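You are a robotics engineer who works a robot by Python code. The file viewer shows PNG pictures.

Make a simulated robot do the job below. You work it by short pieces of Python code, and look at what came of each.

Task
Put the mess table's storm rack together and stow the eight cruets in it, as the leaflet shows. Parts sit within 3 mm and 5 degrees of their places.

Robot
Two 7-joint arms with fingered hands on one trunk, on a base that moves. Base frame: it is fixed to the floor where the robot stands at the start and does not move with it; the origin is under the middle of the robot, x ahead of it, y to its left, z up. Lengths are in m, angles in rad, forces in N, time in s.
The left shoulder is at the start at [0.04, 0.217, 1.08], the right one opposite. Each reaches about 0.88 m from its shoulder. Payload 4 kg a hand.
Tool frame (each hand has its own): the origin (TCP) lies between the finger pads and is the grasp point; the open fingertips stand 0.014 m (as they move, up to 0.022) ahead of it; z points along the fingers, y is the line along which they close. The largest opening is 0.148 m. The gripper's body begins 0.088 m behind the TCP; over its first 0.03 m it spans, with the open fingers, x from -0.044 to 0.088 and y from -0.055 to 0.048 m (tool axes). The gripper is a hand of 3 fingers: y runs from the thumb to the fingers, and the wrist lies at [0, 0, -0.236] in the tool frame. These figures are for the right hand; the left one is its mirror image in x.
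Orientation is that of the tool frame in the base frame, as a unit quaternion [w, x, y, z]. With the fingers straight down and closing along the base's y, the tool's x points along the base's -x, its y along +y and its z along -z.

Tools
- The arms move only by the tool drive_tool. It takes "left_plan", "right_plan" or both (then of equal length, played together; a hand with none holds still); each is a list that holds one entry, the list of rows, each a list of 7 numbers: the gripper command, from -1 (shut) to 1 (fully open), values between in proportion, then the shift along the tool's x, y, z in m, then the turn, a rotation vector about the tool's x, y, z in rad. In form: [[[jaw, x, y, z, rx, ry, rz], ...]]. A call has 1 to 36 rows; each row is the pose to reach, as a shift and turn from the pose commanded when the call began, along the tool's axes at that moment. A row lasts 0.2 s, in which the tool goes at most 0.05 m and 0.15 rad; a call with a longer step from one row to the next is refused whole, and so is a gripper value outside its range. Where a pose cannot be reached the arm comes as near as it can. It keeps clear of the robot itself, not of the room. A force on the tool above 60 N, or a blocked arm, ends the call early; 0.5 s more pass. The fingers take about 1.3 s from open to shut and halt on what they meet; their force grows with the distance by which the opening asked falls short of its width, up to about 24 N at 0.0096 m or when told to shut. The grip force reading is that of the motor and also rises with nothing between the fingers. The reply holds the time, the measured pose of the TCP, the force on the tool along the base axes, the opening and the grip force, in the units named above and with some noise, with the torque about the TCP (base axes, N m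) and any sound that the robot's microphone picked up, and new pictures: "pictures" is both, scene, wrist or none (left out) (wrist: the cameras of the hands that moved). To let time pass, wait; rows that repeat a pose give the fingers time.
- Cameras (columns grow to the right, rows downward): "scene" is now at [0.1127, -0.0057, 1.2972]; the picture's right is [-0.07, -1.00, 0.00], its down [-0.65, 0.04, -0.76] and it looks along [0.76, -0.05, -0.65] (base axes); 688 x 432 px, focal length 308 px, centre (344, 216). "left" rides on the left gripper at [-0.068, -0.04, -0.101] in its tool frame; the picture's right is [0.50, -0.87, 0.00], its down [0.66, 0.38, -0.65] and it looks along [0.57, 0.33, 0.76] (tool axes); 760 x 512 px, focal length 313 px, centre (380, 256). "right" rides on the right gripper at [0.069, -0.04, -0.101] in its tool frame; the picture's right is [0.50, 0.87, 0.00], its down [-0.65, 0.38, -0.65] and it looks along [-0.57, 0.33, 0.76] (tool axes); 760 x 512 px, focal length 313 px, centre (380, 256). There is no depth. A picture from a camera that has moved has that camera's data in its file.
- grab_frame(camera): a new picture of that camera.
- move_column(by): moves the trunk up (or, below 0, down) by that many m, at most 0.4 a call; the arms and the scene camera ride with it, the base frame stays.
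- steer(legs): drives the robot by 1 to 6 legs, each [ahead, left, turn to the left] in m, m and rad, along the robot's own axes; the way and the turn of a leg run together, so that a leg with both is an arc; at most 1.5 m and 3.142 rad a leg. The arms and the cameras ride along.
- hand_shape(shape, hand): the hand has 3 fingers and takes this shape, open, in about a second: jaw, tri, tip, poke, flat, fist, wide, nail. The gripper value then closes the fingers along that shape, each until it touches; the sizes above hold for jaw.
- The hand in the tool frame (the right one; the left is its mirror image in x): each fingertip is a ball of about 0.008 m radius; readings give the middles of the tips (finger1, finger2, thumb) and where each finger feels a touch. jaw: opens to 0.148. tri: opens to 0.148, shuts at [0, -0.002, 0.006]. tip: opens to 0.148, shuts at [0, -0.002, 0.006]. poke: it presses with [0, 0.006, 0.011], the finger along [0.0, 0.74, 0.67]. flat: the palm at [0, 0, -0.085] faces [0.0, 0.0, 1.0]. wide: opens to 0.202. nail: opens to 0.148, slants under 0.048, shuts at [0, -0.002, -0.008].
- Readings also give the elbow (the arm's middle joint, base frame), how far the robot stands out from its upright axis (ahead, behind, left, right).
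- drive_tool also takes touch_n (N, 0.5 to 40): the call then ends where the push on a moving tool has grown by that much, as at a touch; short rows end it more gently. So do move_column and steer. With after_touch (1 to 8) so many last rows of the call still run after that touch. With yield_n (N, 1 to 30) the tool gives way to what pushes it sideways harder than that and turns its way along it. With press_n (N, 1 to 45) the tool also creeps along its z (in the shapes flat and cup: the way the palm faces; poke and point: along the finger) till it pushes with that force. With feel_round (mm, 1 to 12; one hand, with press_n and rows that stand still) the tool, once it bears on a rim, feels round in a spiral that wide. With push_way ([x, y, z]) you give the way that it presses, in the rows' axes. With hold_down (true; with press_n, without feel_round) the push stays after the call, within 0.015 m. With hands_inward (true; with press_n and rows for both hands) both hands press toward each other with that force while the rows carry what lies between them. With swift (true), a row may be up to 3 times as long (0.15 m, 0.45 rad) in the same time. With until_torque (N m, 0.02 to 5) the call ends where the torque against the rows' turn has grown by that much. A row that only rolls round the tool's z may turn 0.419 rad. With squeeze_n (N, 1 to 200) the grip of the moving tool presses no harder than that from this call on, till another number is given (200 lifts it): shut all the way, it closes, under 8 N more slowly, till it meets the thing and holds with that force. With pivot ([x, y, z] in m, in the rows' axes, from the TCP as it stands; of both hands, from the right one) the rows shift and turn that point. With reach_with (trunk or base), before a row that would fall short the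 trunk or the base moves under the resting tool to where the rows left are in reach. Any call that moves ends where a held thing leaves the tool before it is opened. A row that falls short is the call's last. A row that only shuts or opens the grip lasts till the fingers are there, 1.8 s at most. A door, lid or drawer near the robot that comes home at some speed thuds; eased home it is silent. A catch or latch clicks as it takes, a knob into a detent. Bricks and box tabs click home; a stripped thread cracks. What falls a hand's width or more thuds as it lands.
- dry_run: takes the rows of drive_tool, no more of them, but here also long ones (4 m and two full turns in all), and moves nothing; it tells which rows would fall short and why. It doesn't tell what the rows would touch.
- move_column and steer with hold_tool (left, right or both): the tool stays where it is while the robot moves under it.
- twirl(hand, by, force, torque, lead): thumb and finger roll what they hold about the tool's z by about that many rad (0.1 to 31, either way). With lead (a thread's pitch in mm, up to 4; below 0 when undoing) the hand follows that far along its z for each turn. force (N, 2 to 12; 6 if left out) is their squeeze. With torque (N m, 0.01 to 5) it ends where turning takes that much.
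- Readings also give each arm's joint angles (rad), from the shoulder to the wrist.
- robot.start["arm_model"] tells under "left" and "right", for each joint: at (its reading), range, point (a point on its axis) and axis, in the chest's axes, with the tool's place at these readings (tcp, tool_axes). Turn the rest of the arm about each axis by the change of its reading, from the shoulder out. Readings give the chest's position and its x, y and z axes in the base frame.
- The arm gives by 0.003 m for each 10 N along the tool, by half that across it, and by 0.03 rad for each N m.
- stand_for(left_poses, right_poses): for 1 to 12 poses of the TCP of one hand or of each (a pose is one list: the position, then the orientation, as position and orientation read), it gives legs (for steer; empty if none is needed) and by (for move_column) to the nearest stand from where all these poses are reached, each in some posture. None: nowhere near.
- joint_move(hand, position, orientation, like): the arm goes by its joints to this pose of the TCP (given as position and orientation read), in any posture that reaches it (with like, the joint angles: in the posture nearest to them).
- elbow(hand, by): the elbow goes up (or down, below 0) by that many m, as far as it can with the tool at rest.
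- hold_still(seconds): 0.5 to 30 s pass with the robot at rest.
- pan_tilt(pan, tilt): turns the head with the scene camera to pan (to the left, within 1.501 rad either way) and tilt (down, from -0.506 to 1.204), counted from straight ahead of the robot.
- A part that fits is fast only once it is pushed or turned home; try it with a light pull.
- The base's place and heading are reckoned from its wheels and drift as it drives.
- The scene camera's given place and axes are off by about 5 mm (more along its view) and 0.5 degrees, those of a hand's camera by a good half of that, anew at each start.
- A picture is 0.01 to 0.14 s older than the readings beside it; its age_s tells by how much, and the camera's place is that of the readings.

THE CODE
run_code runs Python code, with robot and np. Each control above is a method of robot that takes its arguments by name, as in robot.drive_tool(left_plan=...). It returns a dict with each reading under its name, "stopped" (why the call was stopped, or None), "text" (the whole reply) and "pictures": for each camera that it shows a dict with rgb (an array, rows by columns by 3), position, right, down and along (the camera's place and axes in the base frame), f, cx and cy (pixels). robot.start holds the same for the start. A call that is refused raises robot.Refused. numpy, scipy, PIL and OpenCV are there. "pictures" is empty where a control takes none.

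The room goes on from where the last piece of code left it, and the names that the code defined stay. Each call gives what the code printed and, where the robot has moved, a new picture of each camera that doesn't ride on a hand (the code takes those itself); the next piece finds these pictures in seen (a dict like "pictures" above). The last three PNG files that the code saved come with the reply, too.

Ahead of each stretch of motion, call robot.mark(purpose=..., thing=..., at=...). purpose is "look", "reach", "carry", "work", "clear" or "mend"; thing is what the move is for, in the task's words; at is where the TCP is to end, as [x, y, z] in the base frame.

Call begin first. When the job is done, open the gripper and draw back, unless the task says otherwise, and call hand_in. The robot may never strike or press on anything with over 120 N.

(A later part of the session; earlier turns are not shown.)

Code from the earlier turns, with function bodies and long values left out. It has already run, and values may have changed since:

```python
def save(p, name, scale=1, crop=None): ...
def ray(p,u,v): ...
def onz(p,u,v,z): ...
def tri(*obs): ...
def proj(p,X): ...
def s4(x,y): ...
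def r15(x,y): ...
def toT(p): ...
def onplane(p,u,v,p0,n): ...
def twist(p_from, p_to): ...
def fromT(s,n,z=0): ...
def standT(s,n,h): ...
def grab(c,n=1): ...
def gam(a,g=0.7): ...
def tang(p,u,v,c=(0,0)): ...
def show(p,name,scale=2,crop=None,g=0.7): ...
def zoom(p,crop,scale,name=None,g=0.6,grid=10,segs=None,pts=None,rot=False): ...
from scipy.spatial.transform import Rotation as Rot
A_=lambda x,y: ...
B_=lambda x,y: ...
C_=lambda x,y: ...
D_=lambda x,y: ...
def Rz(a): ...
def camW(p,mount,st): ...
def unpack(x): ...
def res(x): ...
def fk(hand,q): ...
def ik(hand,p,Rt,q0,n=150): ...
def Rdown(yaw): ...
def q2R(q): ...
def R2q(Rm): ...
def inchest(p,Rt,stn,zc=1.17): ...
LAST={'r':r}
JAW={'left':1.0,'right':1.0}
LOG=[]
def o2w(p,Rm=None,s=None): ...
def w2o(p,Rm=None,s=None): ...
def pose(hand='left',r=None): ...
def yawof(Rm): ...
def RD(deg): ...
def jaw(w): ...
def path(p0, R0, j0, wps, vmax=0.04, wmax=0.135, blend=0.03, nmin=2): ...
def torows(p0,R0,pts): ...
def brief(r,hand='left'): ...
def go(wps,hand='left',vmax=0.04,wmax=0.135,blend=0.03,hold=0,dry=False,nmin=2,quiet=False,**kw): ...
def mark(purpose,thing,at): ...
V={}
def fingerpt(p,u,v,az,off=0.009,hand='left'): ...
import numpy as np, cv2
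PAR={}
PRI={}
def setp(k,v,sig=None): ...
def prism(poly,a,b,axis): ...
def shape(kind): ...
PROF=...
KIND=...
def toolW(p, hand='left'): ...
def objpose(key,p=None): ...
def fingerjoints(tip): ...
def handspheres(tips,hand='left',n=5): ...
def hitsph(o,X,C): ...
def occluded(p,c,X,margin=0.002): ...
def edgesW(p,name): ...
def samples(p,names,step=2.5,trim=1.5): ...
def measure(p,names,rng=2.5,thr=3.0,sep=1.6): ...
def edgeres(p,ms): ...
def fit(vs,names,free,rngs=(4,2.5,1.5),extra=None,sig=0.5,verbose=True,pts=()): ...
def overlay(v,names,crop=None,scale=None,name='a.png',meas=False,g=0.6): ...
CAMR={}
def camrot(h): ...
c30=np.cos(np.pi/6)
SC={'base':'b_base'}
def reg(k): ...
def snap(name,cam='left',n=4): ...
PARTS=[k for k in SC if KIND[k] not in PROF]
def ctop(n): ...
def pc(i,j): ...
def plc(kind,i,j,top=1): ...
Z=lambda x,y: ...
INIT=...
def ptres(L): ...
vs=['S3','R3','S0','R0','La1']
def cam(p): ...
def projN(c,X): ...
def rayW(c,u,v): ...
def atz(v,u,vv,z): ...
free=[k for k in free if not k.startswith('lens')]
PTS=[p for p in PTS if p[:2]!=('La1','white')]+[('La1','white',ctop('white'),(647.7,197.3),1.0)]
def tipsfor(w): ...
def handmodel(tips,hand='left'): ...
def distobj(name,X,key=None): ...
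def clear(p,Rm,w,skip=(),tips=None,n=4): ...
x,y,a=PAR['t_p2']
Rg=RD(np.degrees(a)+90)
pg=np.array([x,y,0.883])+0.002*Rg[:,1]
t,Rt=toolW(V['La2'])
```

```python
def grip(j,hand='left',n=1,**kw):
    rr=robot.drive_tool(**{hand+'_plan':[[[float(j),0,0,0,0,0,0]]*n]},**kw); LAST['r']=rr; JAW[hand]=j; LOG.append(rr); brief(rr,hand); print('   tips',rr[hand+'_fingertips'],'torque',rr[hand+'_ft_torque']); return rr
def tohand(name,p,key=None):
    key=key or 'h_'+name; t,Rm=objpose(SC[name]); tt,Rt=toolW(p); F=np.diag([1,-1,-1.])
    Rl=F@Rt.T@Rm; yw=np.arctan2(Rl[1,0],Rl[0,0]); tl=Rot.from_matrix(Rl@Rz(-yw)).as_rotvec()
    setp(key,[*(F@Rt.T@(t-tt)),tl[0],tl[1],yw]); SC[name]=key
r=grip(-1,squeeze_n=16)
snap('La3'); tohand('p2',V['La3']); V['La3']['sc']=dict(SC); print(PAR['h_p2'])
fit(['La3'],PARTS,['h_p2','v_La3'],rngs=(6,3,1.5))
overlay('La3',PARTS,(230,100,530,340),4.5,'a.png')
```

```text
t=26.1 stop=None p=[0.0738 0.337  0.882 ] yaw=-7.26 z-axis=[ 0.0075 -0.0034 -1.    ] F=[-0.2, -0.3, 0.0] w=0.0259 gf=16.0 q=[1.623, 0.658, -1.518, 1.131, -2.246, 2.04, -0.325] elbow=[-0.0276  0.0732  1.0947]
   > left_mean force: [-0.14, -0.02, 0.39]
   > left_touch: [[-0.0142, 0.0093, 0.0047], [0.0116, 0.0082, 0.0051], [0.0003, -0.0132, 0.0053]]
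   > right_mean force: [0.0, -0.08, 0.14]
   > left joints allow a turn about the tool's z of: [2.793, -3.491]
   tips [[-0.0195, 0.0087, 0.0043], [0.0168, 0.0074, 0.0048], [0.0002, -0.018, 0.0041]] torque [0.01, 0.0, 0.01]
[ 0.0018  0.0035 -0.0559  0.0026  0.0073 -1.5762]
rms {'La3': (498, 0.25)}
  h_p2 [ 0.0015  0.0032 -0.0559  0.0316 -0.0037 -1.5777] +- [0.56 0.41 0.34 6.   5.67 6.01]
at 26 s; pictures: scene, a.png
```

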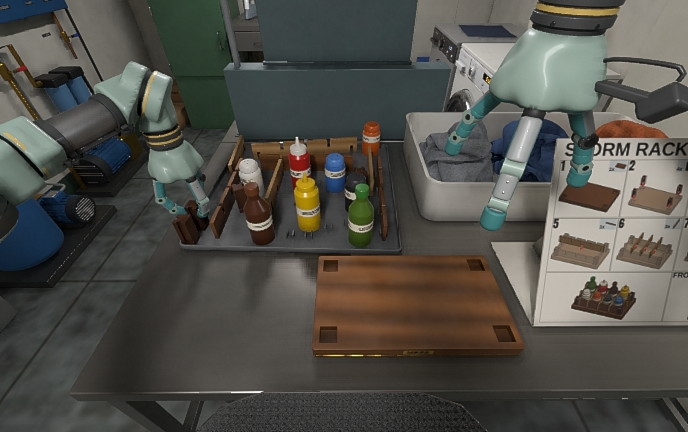

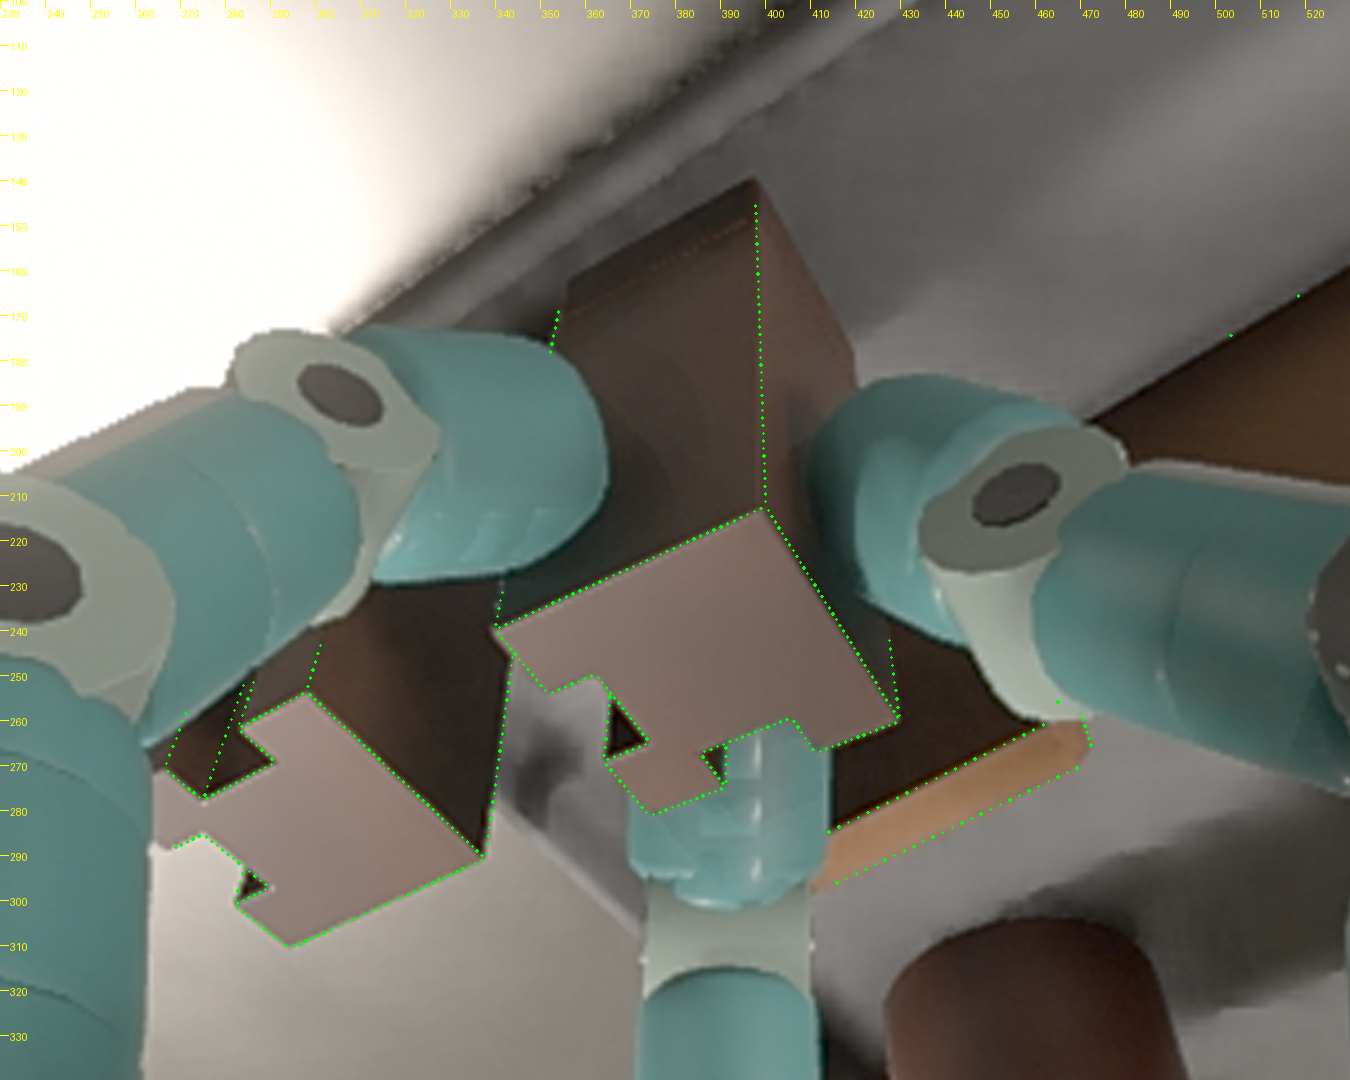

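```python
_shape0=shape
setp('postc',[0.0015],0.001)
def shape(kind):
    E,B=_shape0(kind)
    if kind=='post':
        a=PAR['post'][0]/2-PAR['postc'][0]; g=0.006
        E=np.r_[E,[((-a,-a,0),(a,-a,0)),((-a,-a,0),(-a,a,0)),((a,-a,0),(a,-g,0)),((a,g,0),(a,a,0)),((-a,a,0),(-g,a,0)),((g,a,0),(a,a,0))]]
        B=B.copy(); B[:,0,2]=0.005; B=np.r_[B,[((-a,-a,0),(a,a,0.005))]]
    return E,B
FF=np.diag([1,-1,-1.])
def heldpose(key):
    v=PAR[key]; return FF@v[:3],FF@Rot.from_rotvec([v[3],v[4],0]).as_matrix()@Rz(v[5])
def toolfor(name,t,Rm):
    th,Rh=heldpose(SC[name]); Rt=Rm@Rh.T; return np.array(t)-Rt@th,Rt
def onbase(x,y,z=0,yaw=0):
    t,Rm=objpose('b_base'); return t+Rm@np.array([x,y,z]),Rm@Rz(np.radians(yaw))
def socket(n):
    a,b=PAR['base'][2:4]/2; return dict(FL=(-a,-b,0),FR=(a,-b,90),BR=(a,b,180),BL=(-a,b,-90))[n]
def surfpts(name):
    kind=KIND[name]
    if kind in PROF:
        pr=np.array(PROF[kind]); zs=np.linspace(0,pr[-1,1],12); rs=np.interp(zs,pr[:,1],pr[:,0])
        return np.array([[q*np.cos(a),q*np.sin(a),z] for z,q in zip(zs,rs) for a in np.linspace(0,6.28,12,endpoint=False)])
    E=shape(kind)[0]; return np.concatenate([np.linspace(a,b,max(2,int(np.linalg.norm(b-a)/0.008))) for a,b in E])
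def checkpath(wps,held=None,skip=(),tips=None,vmax=0.04,blend=0.03):
    p0,R0=pose(); pts=path(p0,R0,JAW['left'],wps,vmax=min(vmax,0.015),wmax=0.07,blend=blend*min(vmax,0.015)/vmax if False else blend); best={}
    if held: th,Rh=heldpose(SC[held]); Xh=surfpts(held)@Rh.T+th; tips=LAST['r']['left_fingertips']
    for p,Rm,j in pts:
        for k,d in clear(p,Rm,(j+1)/2*0.148,skip,tips,n=5):
            if d<best.get(('hand',k),(1e9,))[0]: best[('hand',k)]=(d,np.round(p,3))
        if held:
            X=Xh@Rm.T+p
            for k in SC:
                if k!=held and k not in skip:
                    d=round(float(distobj(k,X).min())*1000,1)
                    if d<best.get((held,k),(1e9,))[0]: best[(held,k)]=(d,np.round(p,3))
    for k,v in sorted(best.items(),key=lambda kv:kv[1][0])[:6]: print('  clear',k,v)
TOUCH=[]
def touchres():
    r=[]
    for key,kind,pts in TOUCH:
        th,Rh=heldpose(key)
        for q in pts:
            l=Rh.T@(np.array(q)-th)
            r.append(((max(abs(l[0]),abs(l[1]))-PAR['post'][0]/2) if kind=='post' else abs(l[1])-PAR['plate'][0]/2)/0.0005)
    return np.array(r)
print(r['left_touch']); TOUCH.append(('h_p2','post',r['left_touch']))
vs.append('La3'); free+=['h_p2','postc']
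fit(vs,PARTS,free+['v_'+v for v in vs],rngs=(2,1.2),extra=lambda:np.r_[ptres(PTS),touchres()],verbose=False)
for k in ('m_left','h_p2','b_base','ztray','post','postc','t_p1'): print(k,PAR[k])
print(touchres())
sx,sy,syaw=socket('FL'); ph,Rh_=toolfor('p2',*onbase(sx,sy,0.015,syaw)); p0,R0=pose()
wps=[(p0+[0,0,0.085],None,None),([0.13,0.21,0.975],RD(25),None),(ph+[0,0,0.035],Rh_,None),(ph,None,None)]
checkpath(wps,'p2'); _=go(wps,dry=True)
```

```text
[[-0.0142, 0.0093, 0.0047], [0.0116, 0.0082, 0.0051], [0.0003, -0.0132, 0.0053]]
m_left [-0.0031  0.0023  0.0011 -0.0002 -0.0028  0.0025]
h_p2 [-0.0015  0.0032 -0.0556  0.0468  0.0078 -1.564 ]
b_base [ 0.4982  0.1392  0.8462 -0.0057]
ztray [0.8252]
post [0.0256 0.065  0.0092 0.0049]
postc [0.0003]
t_p1 [0.0667 0.2941 3.0538]
[ 0.664  -0.22   -0.8232]
  clear ('hand', 'p1') (12.8, array([0.074, 0.337, 0.885]))
  clear ('hand', 'L1') (14.4, array([0.074, 0.337, 0.885]))
  clear ('p2', 'base') (15.0, array([0.363, 0.073, 0.917]))
  clear ('p2', 'p1') (18.0, array([0.074, 0.337, 0.885]))
  clear ('p2', 'L1') (27.7, array([0.074, 0.337, 0.885]))
  clear ('hand', 'p3') (54.9, array([0.074, 0.337, 0.885]))
18 rows: every row is in reach
left fingertips at the last pose, as now bent (base frame): [[0.997, -0.311, 0.91], [0.987, -0.276, 0.91], [0.966, -0.299, 0.91]]
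at 26 s; pictures: scene
```

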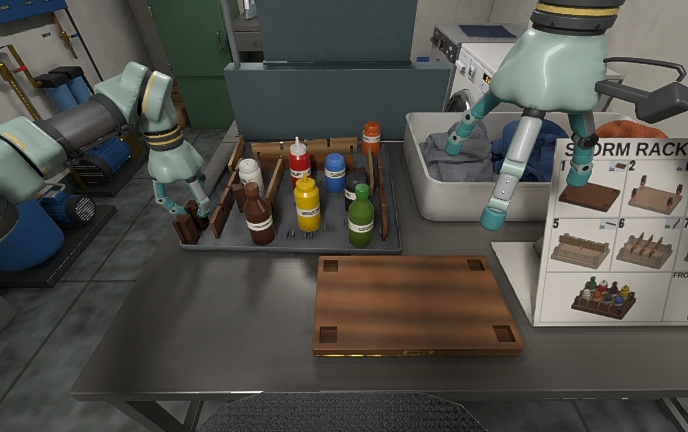

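```python
mark('carry','post',ph-[0,0,0.03])
r=go(wps); print(r['left_fingertips'],r.get('left_touch'))
snap('La4'); snap('Sa4','scene'); snap('Ra4','right')
overlay('La4',PARTS,(0,0,760,512),2,'a.png'); zoom(V['La4'],(310,100,460,290),7,'b.png'); overlay('Sa4',['base','p2'],(270,230,400,370),8,'c.png')
```

```text
t=31.1 stop=None p=[0.3628 0.0747 0.9128] yaw=89.29 z-axis=[ 0.0402  0.0134 -0.9991] F=[-0.8, 0.0, 0.6] w=0.0242 gf=16.3 q=[1.454, 0.278, -1.187, 2.175, -2.419, 2.423, 2.525] elbow=[0.0988 0.1266 1.053 ]
   > left_touch: [[-0.0136, 0.0098, 0.0063], [0.0122, 0.0081, 0.0062], [0.0, -0.0111, 0.0049]]
   > left joints allow a turn about the tool's z of: [5.76, -0.698]
[[-0.0189, 0.0097, 0.0059], [0.0171, 0.0092, 0.0068], [-0.0004, -0.0169, 0.0049]] [[-0.0136, 0.0098, 0.0063], [0.0122, 0.0081, 0.0062], [0.0, -0.0111, 0.0049]]
at 31 s; pictures: scene, a.png, b.png, c.png
```

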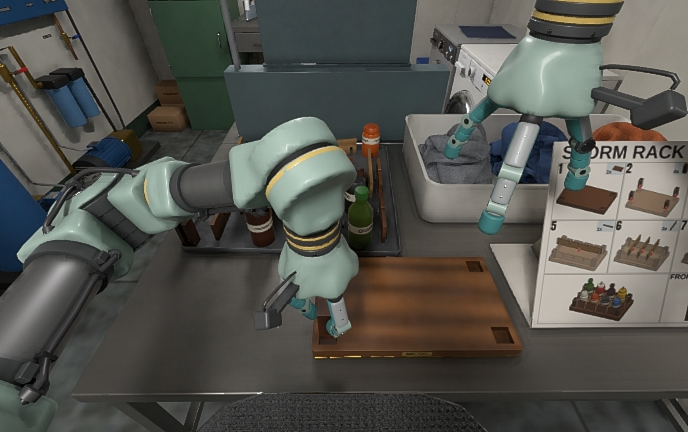

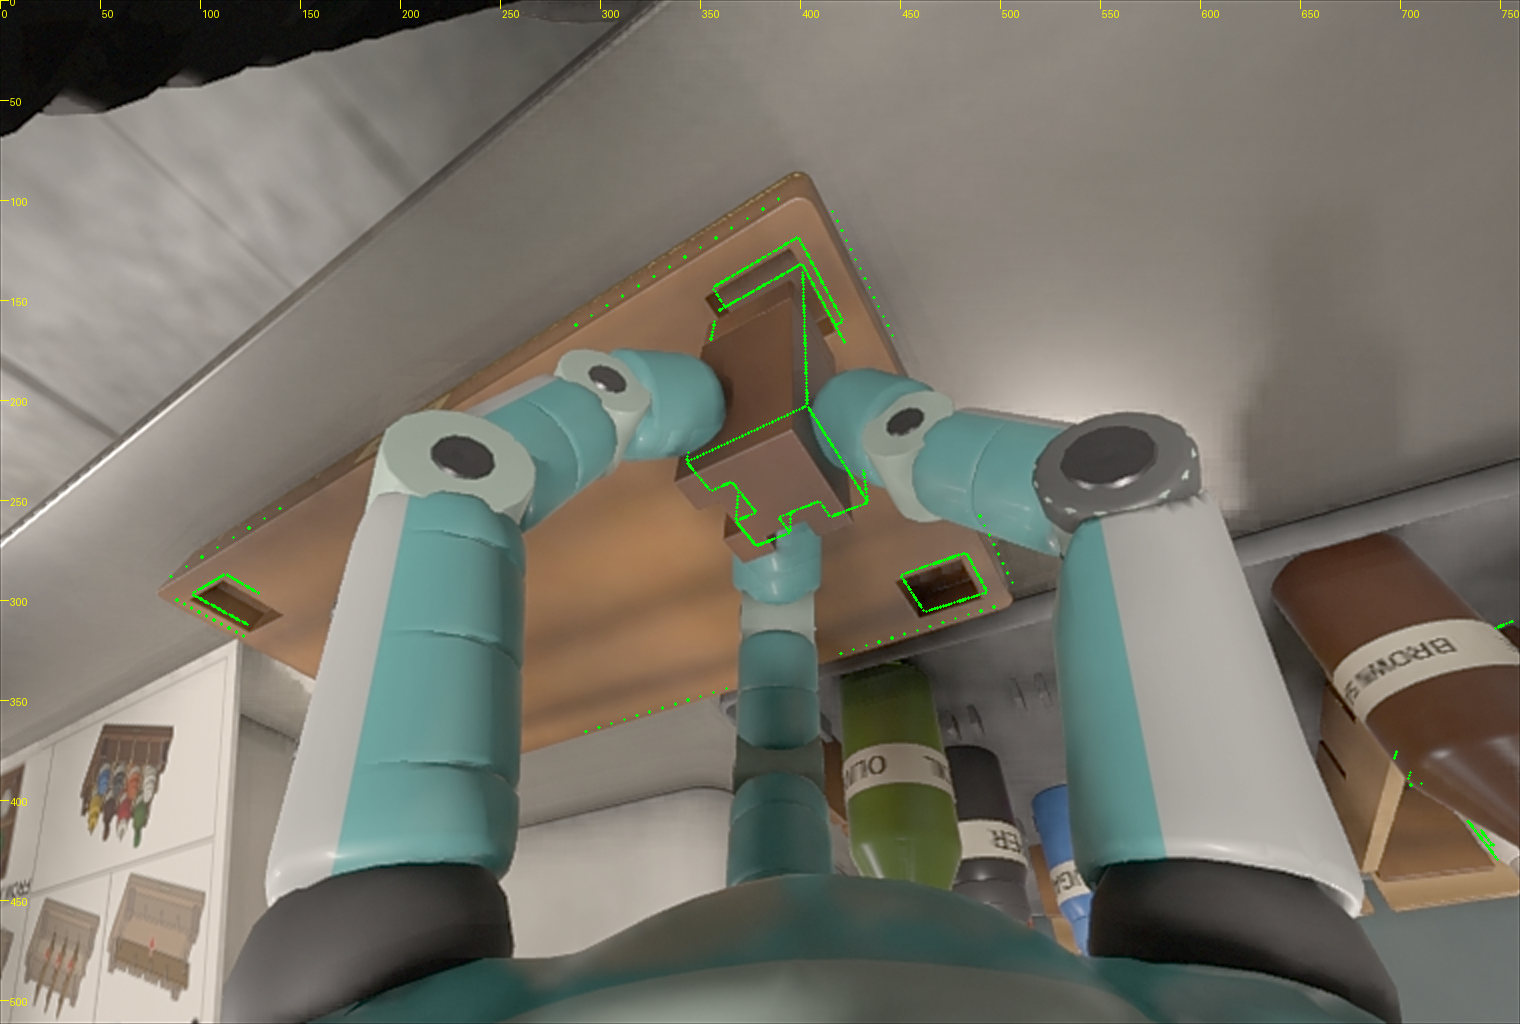

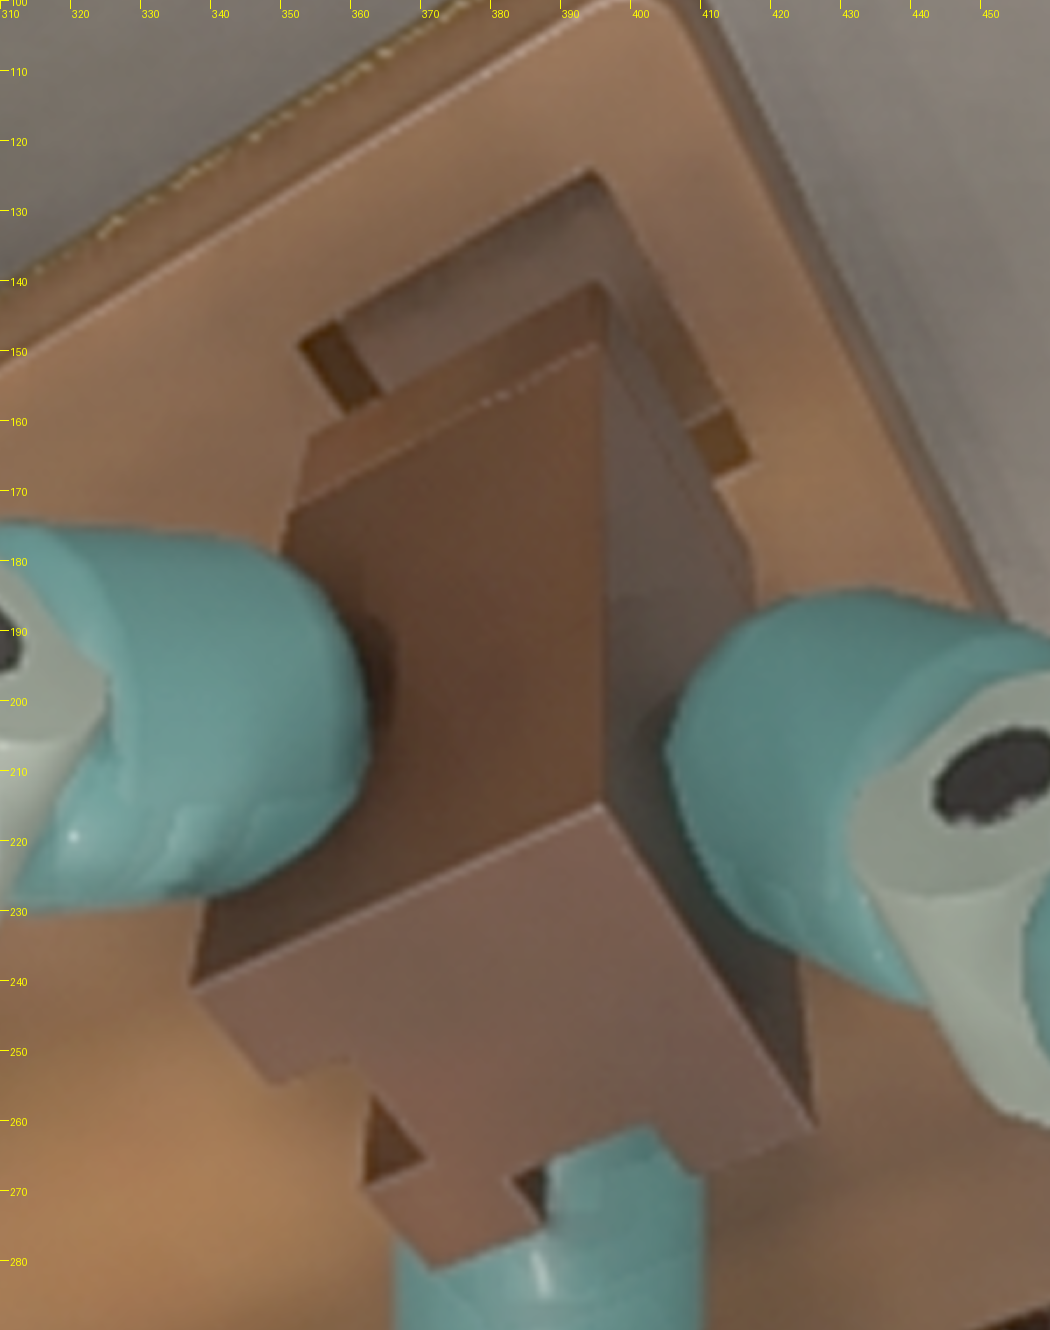

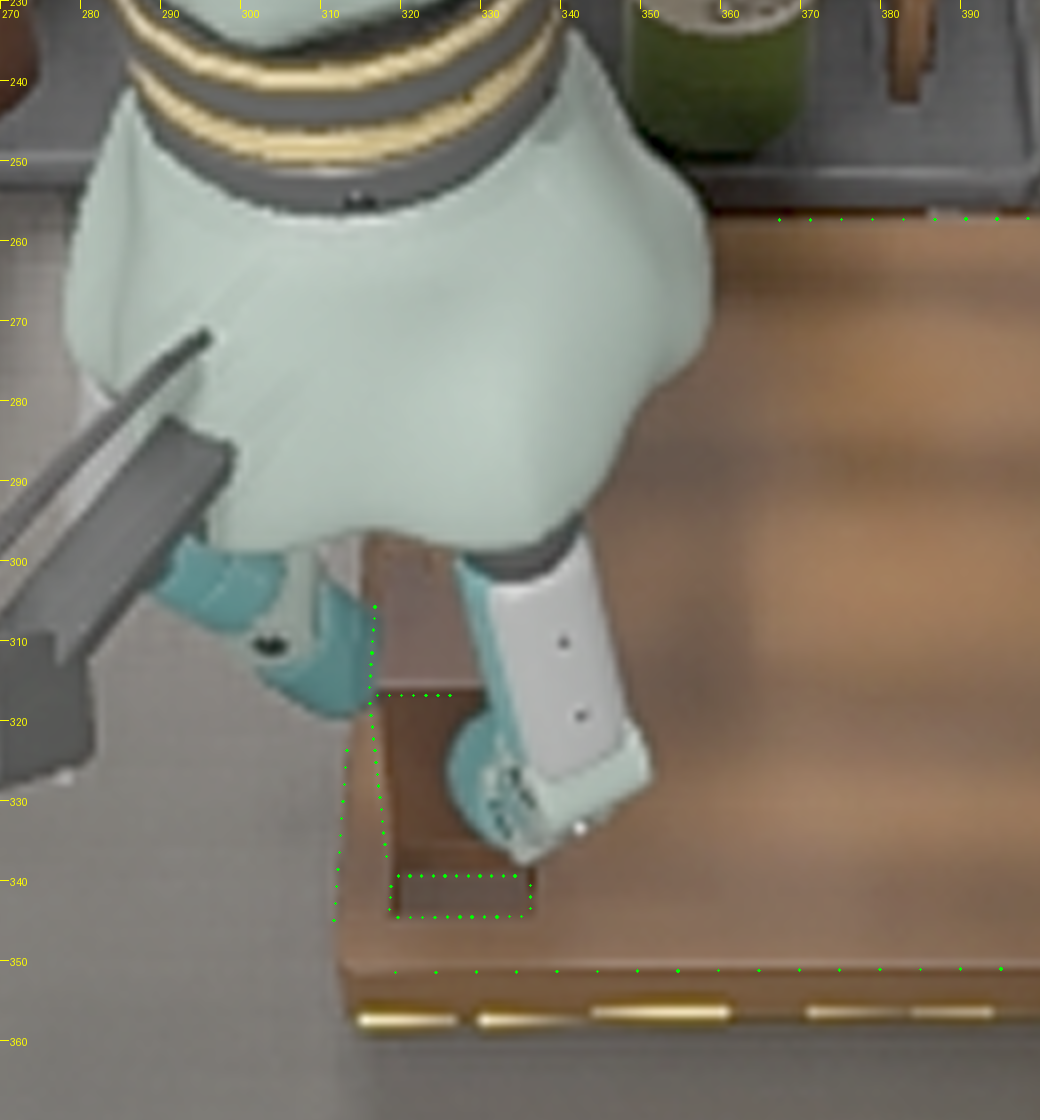

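```python
for k in ('L3','La1','La2','La3','La4'):
    p=V[k]; rr=p['r']; Rt=np.c_[p['right'],p['down'],p['along']]@CAMR['left'].T
    print(k,Rt.T@(p['position']-np.array(rr['left_position'])),Rot.from_matrix(Rt.T@q2R(rr['left_orientation'])).as_rotvec(),PAR['v_'+k],rr['chest position'],rr['robot x, y, heading'],p['age_s'])
for k in ('R0','R3','Ra4'):
    p=V[k]; rr=p['r']; Rt=np.c_[p['right'],p['down'],p['along']]@CAMR['right'].T
    print(k,Rt.T@(p['position']-np.array(rr['right_position'])))
print(ph, yawof(Rh_),Rh_[:,2]); print(robot.grab_frame(camera='left')['text'])
```

```text
L3 [-0.0686 -0.0398 -0.101 ] [-0.001  -0.0011  0.0023] [0. 0. 0. 0. 0. 0.] [1.0858, -0.6268, 1.0793] [1.0864, -0.6308, 1.799] 0.047
La1 [-0.0683 -0.039  -0.1016] [-0.0007 -0.0001 -0.0001] [ 0.0002 -0.     -0.0003  0.0007 -0.0001 -0.0009] [1.084, -0.626, 1.08] [1.0864, -0.6308, 1.799] 0.019
La2 [-0.0683 -0.041  -0.1026] [0.0003 0.0011 0.0004] [-0.0004 -0.0009  0.0001 -0.0004 -0.0003  0.001 ] [1.0844, -0.6252, 1.0767] [1.0864, -0.6309, 1.799] 0.025
La3 [-0.0692 -0.041  -0.101 ] [ 0.0001  0.0005 -0.0006] [ 0.0004  0.001   0.0003 -0.0004  0.0003  0.0002] [1.0844, -0.6252, 1.0767] [1.0864, -0.6309, 1.799] 0.04
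La4 [-0.0678 -0.0384 -0.1034] [ 0.0006 -0.0008 -0.0009] [0. 0. 0. 0. 0. 0.] [1.0842, -0.6254, 1.0832] [1.0864, -0.6308, 1.799] 0.035
R0 [ 0.0677 -0.0396 -0.1026]
R3 [ 0.0688 -0.0401 -0.1026]
Ra4 [ 0.0687 -0.0405 -0.0999]
[0.3627 0.0733 0.9169] 89.29929430324687 [ 0.0469  0.0072 -0.9989]
taken
at 31 s; pictures: none, as the robot has not moved
```

```python
import copy
keep=copy.deepcopy(PAR)
stat=[k for k in PARTS if k!='p2']
out={}
for v in ('La1','La2','La3','La4'):
    old=PRI['v_'+v]; PRI['v_'+v]=(np.zeros(6),np.array([.005]*3+[.001]*3))
    fit([v],stat,['v_'+v],rngs=(7,4,2,1.2),verbose=False); PRI['v_'+v]=old
    p=V[v]; c=cam(p); c0=camW(p,PAR['m_left'],PAR['st0']); Rt=np.c_[c0['right'],c0['down'],c0['along']]@CAMR['left'].T
    t=o2w(p['r']['left_position']); viaT=t+Rt@np.array([-0.0684,-0.0398,-0.1015])+(c0['position']-o2w(p['position']))
    print(v,'fit-given',(c['position']-c0['position'])*1000,'fit-viaTCP',(c['position']-viaT)*1000,'rot',PAR['v_'+v][3:]*1000,np.sqrt(np.mean(edgeres(p,p['M'])**2)))
overlay('La4',PARTS,(0,0,760,512),2,'a.png')
PAR.update(keep)
print(np.array([x['right_position'] for x in LOG])); print(np.array([x['chest position'] for x in LOG]))
print(V['R3']['position'],V['Ra4']['position'],V['S3']['position'],V['Sa1']['position'],V['Sa4']['position'])
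```

```text
La1 fit-given [-0.0385  0.2906  0.2671] fit-viaTCP [-0.0877 -0.8587  0.3624] rot [ 0.7931 -0.2019 -1.0146] 0.2217003238169154
La2 fit-given [-0.7692  0.0813 -0.61  ] fit-viaTCP [-0.7668  0.9547  0.4842] rot [-0.647  -0.3662  1.0563] 0.2243425353908157
La3 fit-given [ 0.9583 -0.3049  0.4506] fit-viaTCP [ 0.0944  0.7332 -0.0262] rot [-0.1289  0.4588  0.1416] 0.1608004733033586
La4 fit-given [-3.4214 -0.9531 -1.1152] fit-viaTCP [-1.7519 -0.5569  0.9309] rot [ 0.4571 -1.7001  0.6057] 0.2934688941707859
[[ 1.1758 -0.1878  1.0958]
 [ 1.1757 -0.1878  1.0958]
 [ 1.1757 -0.1878  1.0958]
 [ 1.1761 -0.1871  1.097 ]]
[[ 1.084  -0.626   1.08  ]
 [ 1.0844 -0.6252  1.0767]
 [ 1.0844 -0.6252  1.0767]
 [ 1.0842 -0.6254  1.0832]]
[ 1.2323 -0.2451  1.198 ] [ 1.2313 -0.2444  1.197 ] [ 1.0614 -0.5211  1.2959] [ 1.0591 -0.5207  1.2958] [ 1.0604 -0.5209  1.2987]
at 31 s; pictures: a.png
```

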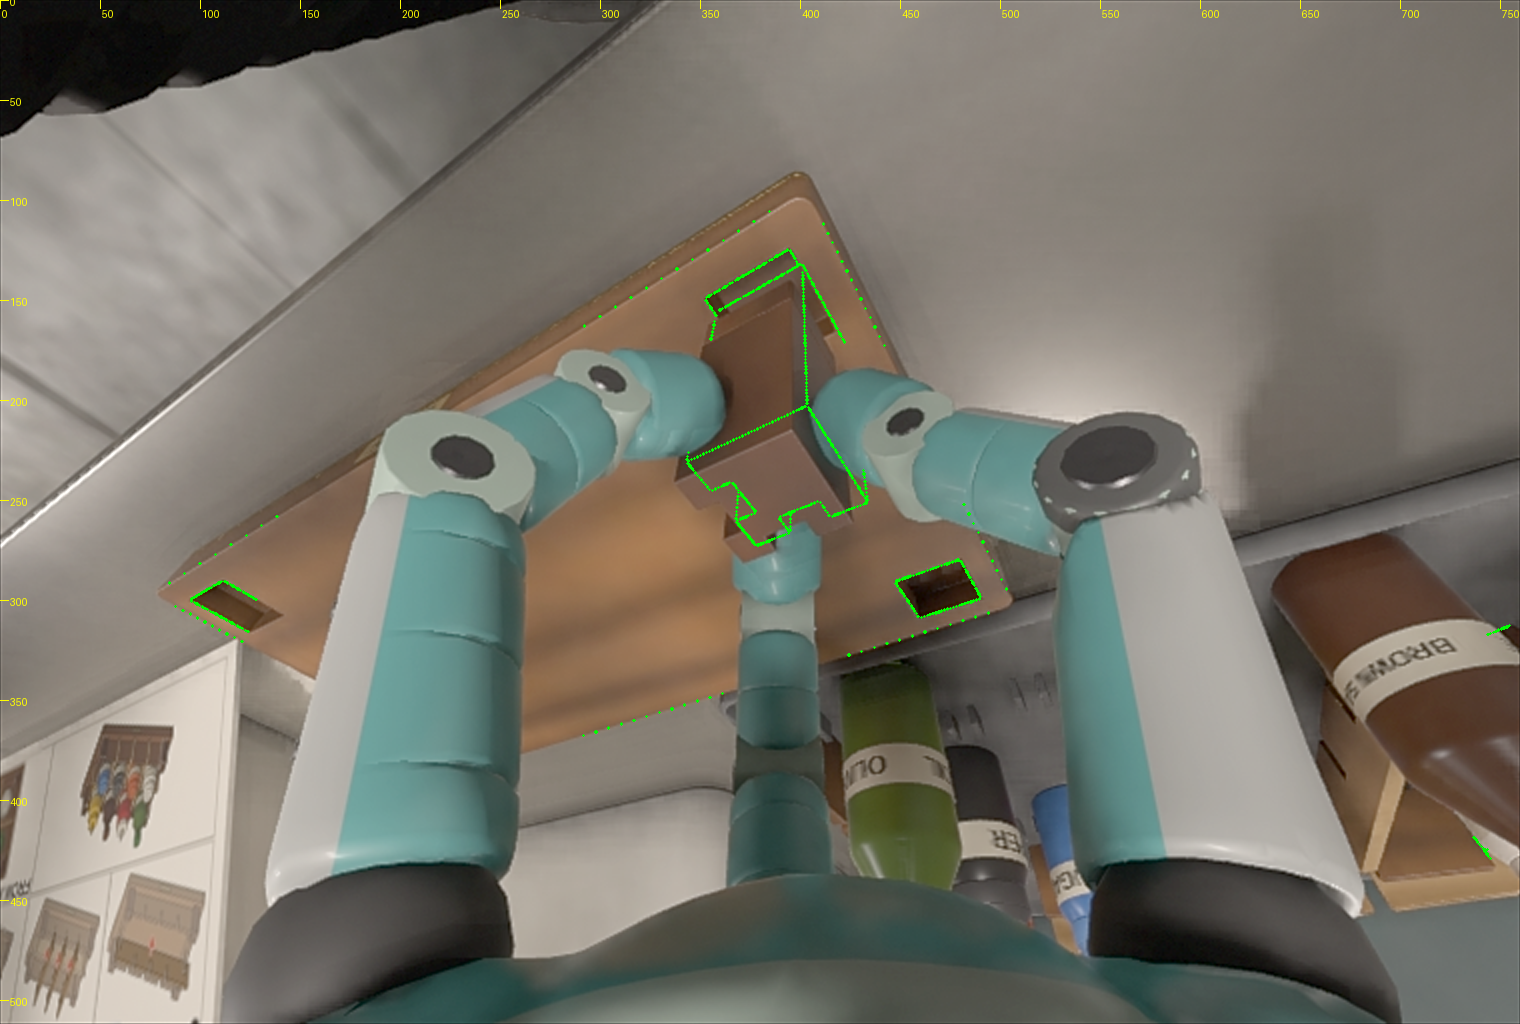

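```python
COFF=dict(left=np.array([-0.0684,-0.0395,-0.1015]),right=np.array([0.0684,-0.0395,-0.1015]))
def toolO(p,hand):
    k='tool'+hand
    if k not in p:
        rr=p['r']; Rt=q2R(rr[hand+'_orientation'])
        if p['cam']==hand:
            Rc=np.c_[p['right'],p['down'],p['along']]@CAMR[hand].T
            Rt=Rot.from_matrix([Rt,Rc]).mean(weights=[1,1.5]).as_matrix()
        p[k]=(np.array(rr[hand+'_position']),Rt)
    return p[k]
def toolW(p,hand='left'):
    t,Rt=o2w(*toolO(p,hand),s=PAR['st%d'%p['st']])
    if p['cam']==hand:
        v=PAR['v_'+p['name']]; t=t+v[:3]; Rt=Rot.from_rotvec(v[3:]).as_matrix()@Rt
    return t,Rt
def cam(p):
    if p['cam']=='scene': c=camW(p,PAR['m_scene']+PAR['v_'+p['name']],PAR['st%d'%p['st']])
    else:
        h=p['cam']; t,Rt=toolW(p,h); m=PAR['m_'+h]; Rc=Rt@CAMR[h]; o=t+Rt@COFF[h]+Rc@m[:3]; Rc=Rc@Rot.from_rotvec(m[3:]).as_matrix()
        c=dict(position=o,right=Rc[:,0],down=Rc[:,1],along=Rc[:,2],f=p['f'],cx=p['cx'],cy=p['cy'])
    c['k']=PAR['lens'+p['cam']]; return c
def reg(k):
    V[k]['name']=k; V[k].setdefault('sc',dict(SC)); setp('v_'+k,np.zeros(6),[.001]*3+[.001]*3 if V[k]['cam']=='scene' else [.0003]*3+[.001]*3)
for k in V: reg(k)
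def rehold(name,key,views):
    setp(key,PAR[SC[name]]); SC[name]=key
    for v in views: V[v]['sc'][name]=key
rehold('p2','h_p2b',['La4','Sa4','Ra4'])
def pb(i,j): return lambda: np.array([i*(PAR['post'][0]/2-PAR['postc'][0]),j*(PAR['post'][0]/2-PAR['postc'][0]),0])
Z=lambda x,y:(310+x/7,100+y/7)
TMP=[('La4','p2',pc(-1,-1),Z(600,803),.5),('La4','p2',pc(1,-1),Z(191,988),.5),('La4','p2',pc(-1,1),Z(817,1128),.5),('La4','p2',pc(1,1),Z(435,1271),.5),('La4','p2',pb(-1,-1),Z(598,283),.5),('La4','p2',pb(1,-1),Z(310,438),.5)]
Z=lambda x,y:(230+x/4.5,100+y/4.5)
TMP+=[('La3','p2',pc(-1,-1),Z(765,507),.5),('La3','p2',pc(1,-1),Z(492,628),.5),('La3','p2',pc(-1,1),Z(899,718),.5),('La3','p2',pb(-1,-1),Z(753,177),.5),('La3','p2',pb(1,-1),Z(568,281),.5)]
Z=lambda x,y:(310+x/7,100+y/7)
sk=lambda n,i,j:(lambda: np.array([socket(n)[0]+i*PAR['base'][4]/2,socket(n)[1]+j*PAR['base'][4]/2,0]))
TMP+=[('La4','base',sk('FL',-1,-1),Z(594,170),.5),('La4','base',sk('FL',1,-1),Z(298,343),.5),('La4','base',sk('FL',-1,1),Z(754,460),.5)]
TOUCH.append(('h_p2b','post',r['left_touch']))
vs=['S3','R3','S0','R0','La1','La2','La3','La4','Sa4']; free+=['h_p2b']
PAR['postc'][0]=0.0015
ex=lambda:np.r_[ptres(PTS),touchres(),ptres(TMP)]
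fit(['S3'],['base'],['h_p2','h_p2b','m_left','v_La4'],rngs=(2,),extra=lambda:np.r_[touchres(),ptres(TMP),ptres(INIT[:8])],verbose=False)
fit(vs,PARTS,free+['v_'+v for v in vs],rngs=(3,2,1.2),extra=ex,verbose=2)
print(touchres(),ptres(TMP))
overlay('La4',PARTS,(300,80,520,320),5,'a.png')
```

```text
rms {'S3': (629, 0.22), 'R3': (740, 0.23), 'S0': (576, 0.24), 'R0': (818, 0.23), 'La1': (926, 0.23), 'La2': (629, 0.22), 'La3': (536, 0.18), 'La4': (406, 0.18), 'Sa4': (375, 0.22)}
  m_scene [ 0.0025 -0.004  -0.0035  0.     -0.0032  0.0002] +- [0.86 1.25 1.31 0.85 1.13 1.03]
  m_right [ 0.0004 -0.0026  0.002   0.0016  0.0057  0.0012] +- [0.64 1.02 1.23 0.79 1.07 1.14]
  m_left [-0.0026  0.0015 -0.0002 -0.     -0.0028  0.0017] +- [0.35 1.02 1.12 0.65 0.94 0.99]
  st90 [-0.4794  0.5775 -0.2553] +- [0.68 0.78 1.06]
  ztray [0.8246] +- [1.51]
  hc [0.0904 0.1398 0.1363] +- [0.55 0.46 0.51]
  post [0.0257 0.0653 0.0092 0.0049] +- [0.05 0.14 0.06 0.04]
  base [0.3196 0.184  0.2721 0.1362 0.0271 0.015 ] +- [0.44 0.25 0.38 0.19 0.08 5.  ]
  plate [0.008  0.0093 0.0681] +- [0.03 0.04 0.1 ]
  long [0.2545 0.047  0.0235 0.018 ] +- [0.38 0.09 0.09 4.  ]
  short [0.119  0.0473 0.0231 0.018 ] +- [0.64 0.19 1.59 4.  ]
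  div [0.3042 0.0474 0.0228 0.0236] +- [0.8  0.22 0.9  0.72]
  cross [0.1675 0.0473 0.018  0.024 ] +- [0.3  0.1  4.   0.23]
  b_base [ 0.4992  0.1393  0.8457 -0.0042] +- [0.39 0.34 1.51 1.18]
  t_p1 [0.0661 0.2943 3.0538] +- [0.3  0.34 2.62]
  t_p2 [ 0.0734  0.3395 -1.7023] +- [0.3  0.32 2.27]
  t_p3 [0.1527 0.4021 2.0278] +- [0.31 0.29 5.56]
  t_p4 [0.4298 0.465  0.2048] +- [ 0.49  0.45 28.49]
  t_L1 [0.1188 0.4277 1.5674] +- [0.3  0.32 1.21]
  t_L2 [ 0.2887  0.5673 -0.0387] +- [0.38 0.39 1.38]
  t_S1 [0.4756 0.3488 1.5267] +- [0.33 0.46 2.7 ]
  t_S2 [0.4822 0.4984 1.5292] +- [0.41 0.58 3.1 ]
  t_D [0.2795 0.6482 0.1289] +- [0.49 0.51 1.62]
  t_cA [0.0916 0.6021 1.6286] +- [0.46 0.5  2.07]
  t_cB [0.2196 0.464  1.5267] +- [0.28 0.32 1.61]
  t_cC [0.4606 0.5294 1.5407] +- [0.41 0.44 2.18]
  t_red [0.2817 0.4878 0.    ] +- [  0.96   0.64 200.  ]
  t_yellow [0.3127 0.3435 0.    ] +- [  0.93   0.69 200.  ]
  t_green [0.4233 0.2962 0.    ] +- [  0.9    0.89 200.  ]
  t_brown [0.2177 0.3042 0.    ] +- [  0.88   0.65 200.  ]
  t_white [0.1647 0.4623 0.    ] +- [  0.77   0.57 200.  ]
  t_orange [0.4723 0.6595 0.    ] +- [  1.26   1.39 200.  ]
  t_blue [0.3695 0.4832 0.    ] +- [  1.79   1.84 200.  ]
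  t_black [0.4171 0.3993 0.    ] +- [  1.11   1.36 200.  ]
  h_p2 [-0.0014  0.0026 -0.0554  0.045   0.0063 -1.5648] +- [0.25 0.3  1.52 1.5  1.52 2.72]
  postc [0.0001] +- [0.06]
  h_p2b [-0.0014  0.0013 -0.056   0.0476  0.0111 -1.5694] +- [0.25 0.3  1.52 1.59 1.66 2.58]
  v_S3 [-0.0003  0.0001  0.      0.0004 -0.0005  0.    ] +- [0.67 0.66 0.62 0.78 0.76 0.71]
  v_R3 [ 0.0001 -0.     -0.0003  0.0001 -0.0001  0.0001] +- [0.29 0.29 0.26 0.78 0.78 0.85]
  v_S0 [ 0.0009 -0.0005 -0.0002 -0.0002  0.0005  0.0002] +- [0.73 0.69 0.7  0.78 0.83 0.83]
  v_R0 [0.     0.0001 0.0002 0.0006 0.0003 0.0002] +- [0.29 0.29 0.26 0.79 0.76 0.87]
  v_La1 [ 0.0002 -0.001   0.0001 -0.0001  0.0008  0.0009] +- [0.17 0.18 0.18 0.61 0.6  0.56]
  v_La2 [-0.0004  0.0005  0.      0.     -0.0007 -0.0005] +- [0.17 0.17 0.16 0.64 0.59 0.59]
  v_La3 [ 0.0004  0.0004 -0.0005  0.0003 -0.0004  0.0002] +- [0.18 0.18 0.16 0.69 0.6  0.6 ]
  v_La4 [-0.0002  0.      0.0004 -0.0003 -0.0003 -0.0009] +- [0.23 0.22 0.2  0.72 0.69 0.64]
  v_Sa4 [-0.0003 -0.      0.     -0.0002 -0.0001 -0.0002] +- [0.68 0.68 0.63 0.84 0.76 0.71]
[ 0.7595 -0.4557  0.0686 -0.0786  0.3662 -1.1503] [ 0.6192 -0.4057 -1.2195  0.278  -0.1614 -0.1066 -0.9933  0.1922  0.7227
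 -1.5157 -0.8085  0.3269 -1.6436  0.4634 -0.2829  1.634   0.4224  1.2677
  1.2822 -1.1952 -0.7636 -0.4688  0.3233 -0.76   -0.5545 -0.128   0.3441
 -0.2081]
at 31 s; pictures: a.png
```

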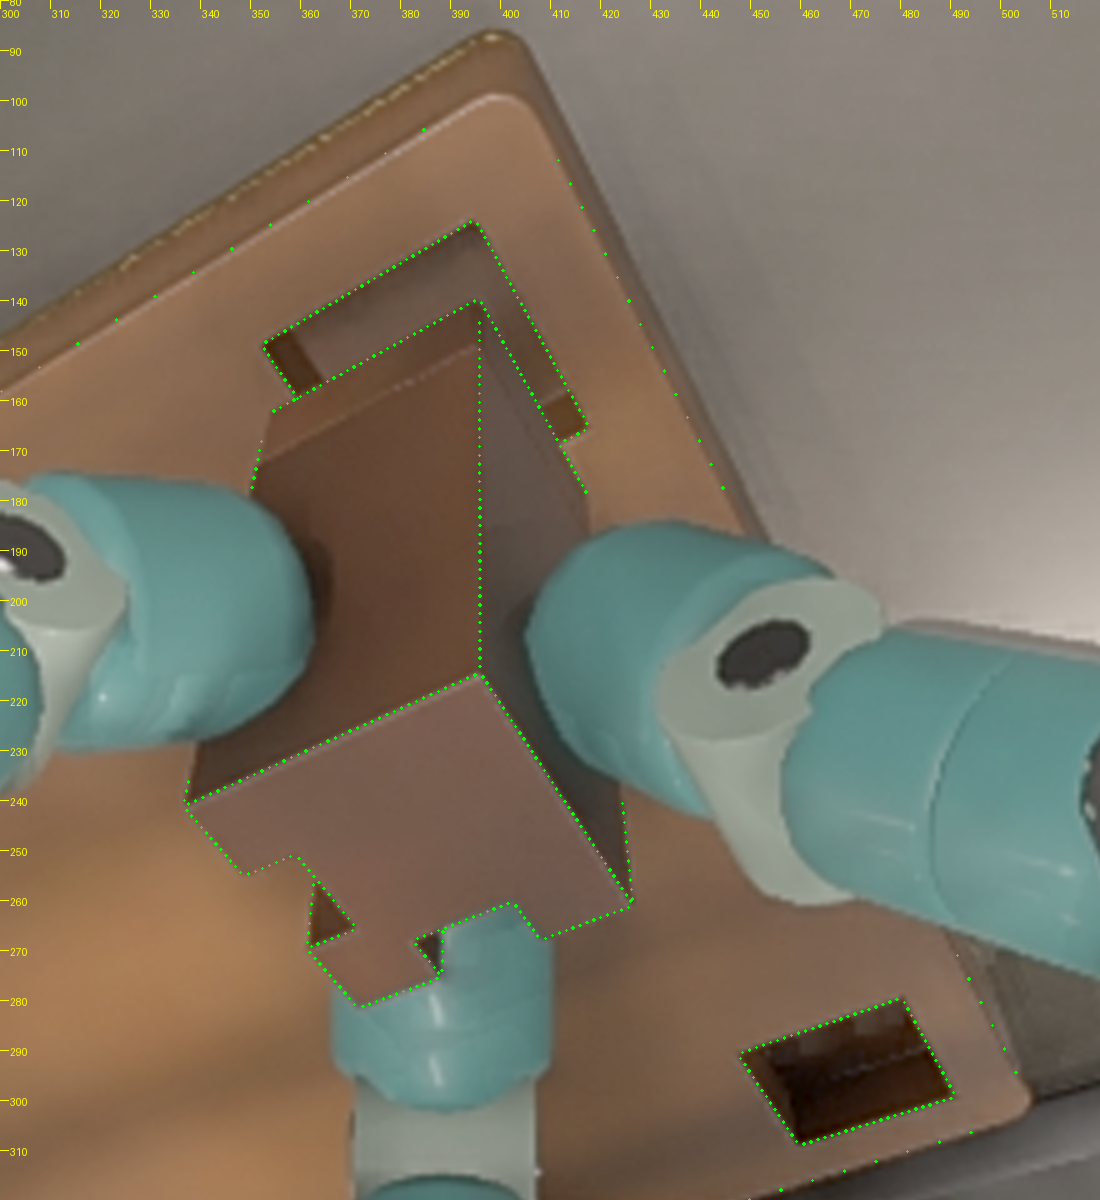

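```python
def offs(view,name,t,Rm):
    tt,Ro=objpose(V[view]['sc'][name],V[view]); Rb=objpose('b_base')[1]
    return Rb.T@(tt-t)*1000, np.degrees(Rb.T@Rot.from_matrix(Ro@Rm.T).as_rotvec())
def aim(view,name,t,Rm):
    # where the tool reading has to go so that the held part gets to (t,Rm), judged from this view
    tv,Rv=toolW(V[view]); tn,Rn=toolfor(name,t,Rm); p0,R0=pose('left',V[view]['r'])
    return p0+(tn-tv), Rn@Rv.T@R0
def look(view,name,static,key=None,rngs=(4,2,1.2),sig=(.001,.001,.0005,.02,.02,.02),vsig=.001,n=4):
    if view not in V: snap(view,n=n)
    fr=['v_'+view]; PRI['v_'+view]=(np.zeros(6),np.array([vsig]*3+[.001]*3))
    if name:
        key='h_'+view; setp(key,PAR[SC[name]],sig); SC[name]=key; V[view]['sc'][name]=key; fr.append(key)
    fit([view],static+([name] if name else []),fr,rngs=rngs,verbose=False)
    p=V[view]; print(view,'rms %.2f'%np.sqrt(np.mean(edgeres(p,p['M'])**2)),{m['name']:len(m['i']) for m in p['M']},'v',PAR['v_'+view]*1000,('held',PAR[key]) if name else '')
sx,sy,syaw=socket('FL'); T0=onbase(sx,sy,0,syaw)
print(offs('La4','p2',*T0))
r=go([(*aim('La4','p2',*onbase(sx,sy,0.004,syaw)),None)],vmax=0.01)
look('La5','p2',['base']); print(offs('La5','p2',*T0))
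overlay('La5',PARTS,(320,100,460,290),7,'a.png')
```

```text
(array([ 0.7621,  2.4132, 11.4556]), array([ 0.1709,  0.397 , -0.4812]))
t=32.3 stop=None p=[0.3631 0.0716 0.9054] yaw=89.69 z-axis=[ 0.0475  0.0041 -0.9989] F=[0.0, -0.4, -1.1] w=0.0248 gf=16.2 q=[1.431, 0.279, -1.185, 2.187, -2.426, 2.417, 2.541] elbow=[0.0941 0.1249 1.0433]
   > left_touch: [[-0.0136, 0.0112, 0.0065], [0.0126, 0.0095, 0.0064], [-0.0008, -0.0108, 0.0058]]
   > left joints allow a turn about the tool's z of: [5.934, -0.698]
La5 rms 0.17 {'base': 183, 'p2': 165} v [-0.1028  0.0068  1.3399 -0.2742 -0.3218  0.0919] ('held', array([-0.0015,  0.0019, -0.0557,  0.063 ,  0.0114, -1.5723]))
(array([ 0.8882, -1.4758,  5.3038]), array([-0.4416,  0.8706, -0.142 ]))
at 32 s; pictures: scene, a.png
```

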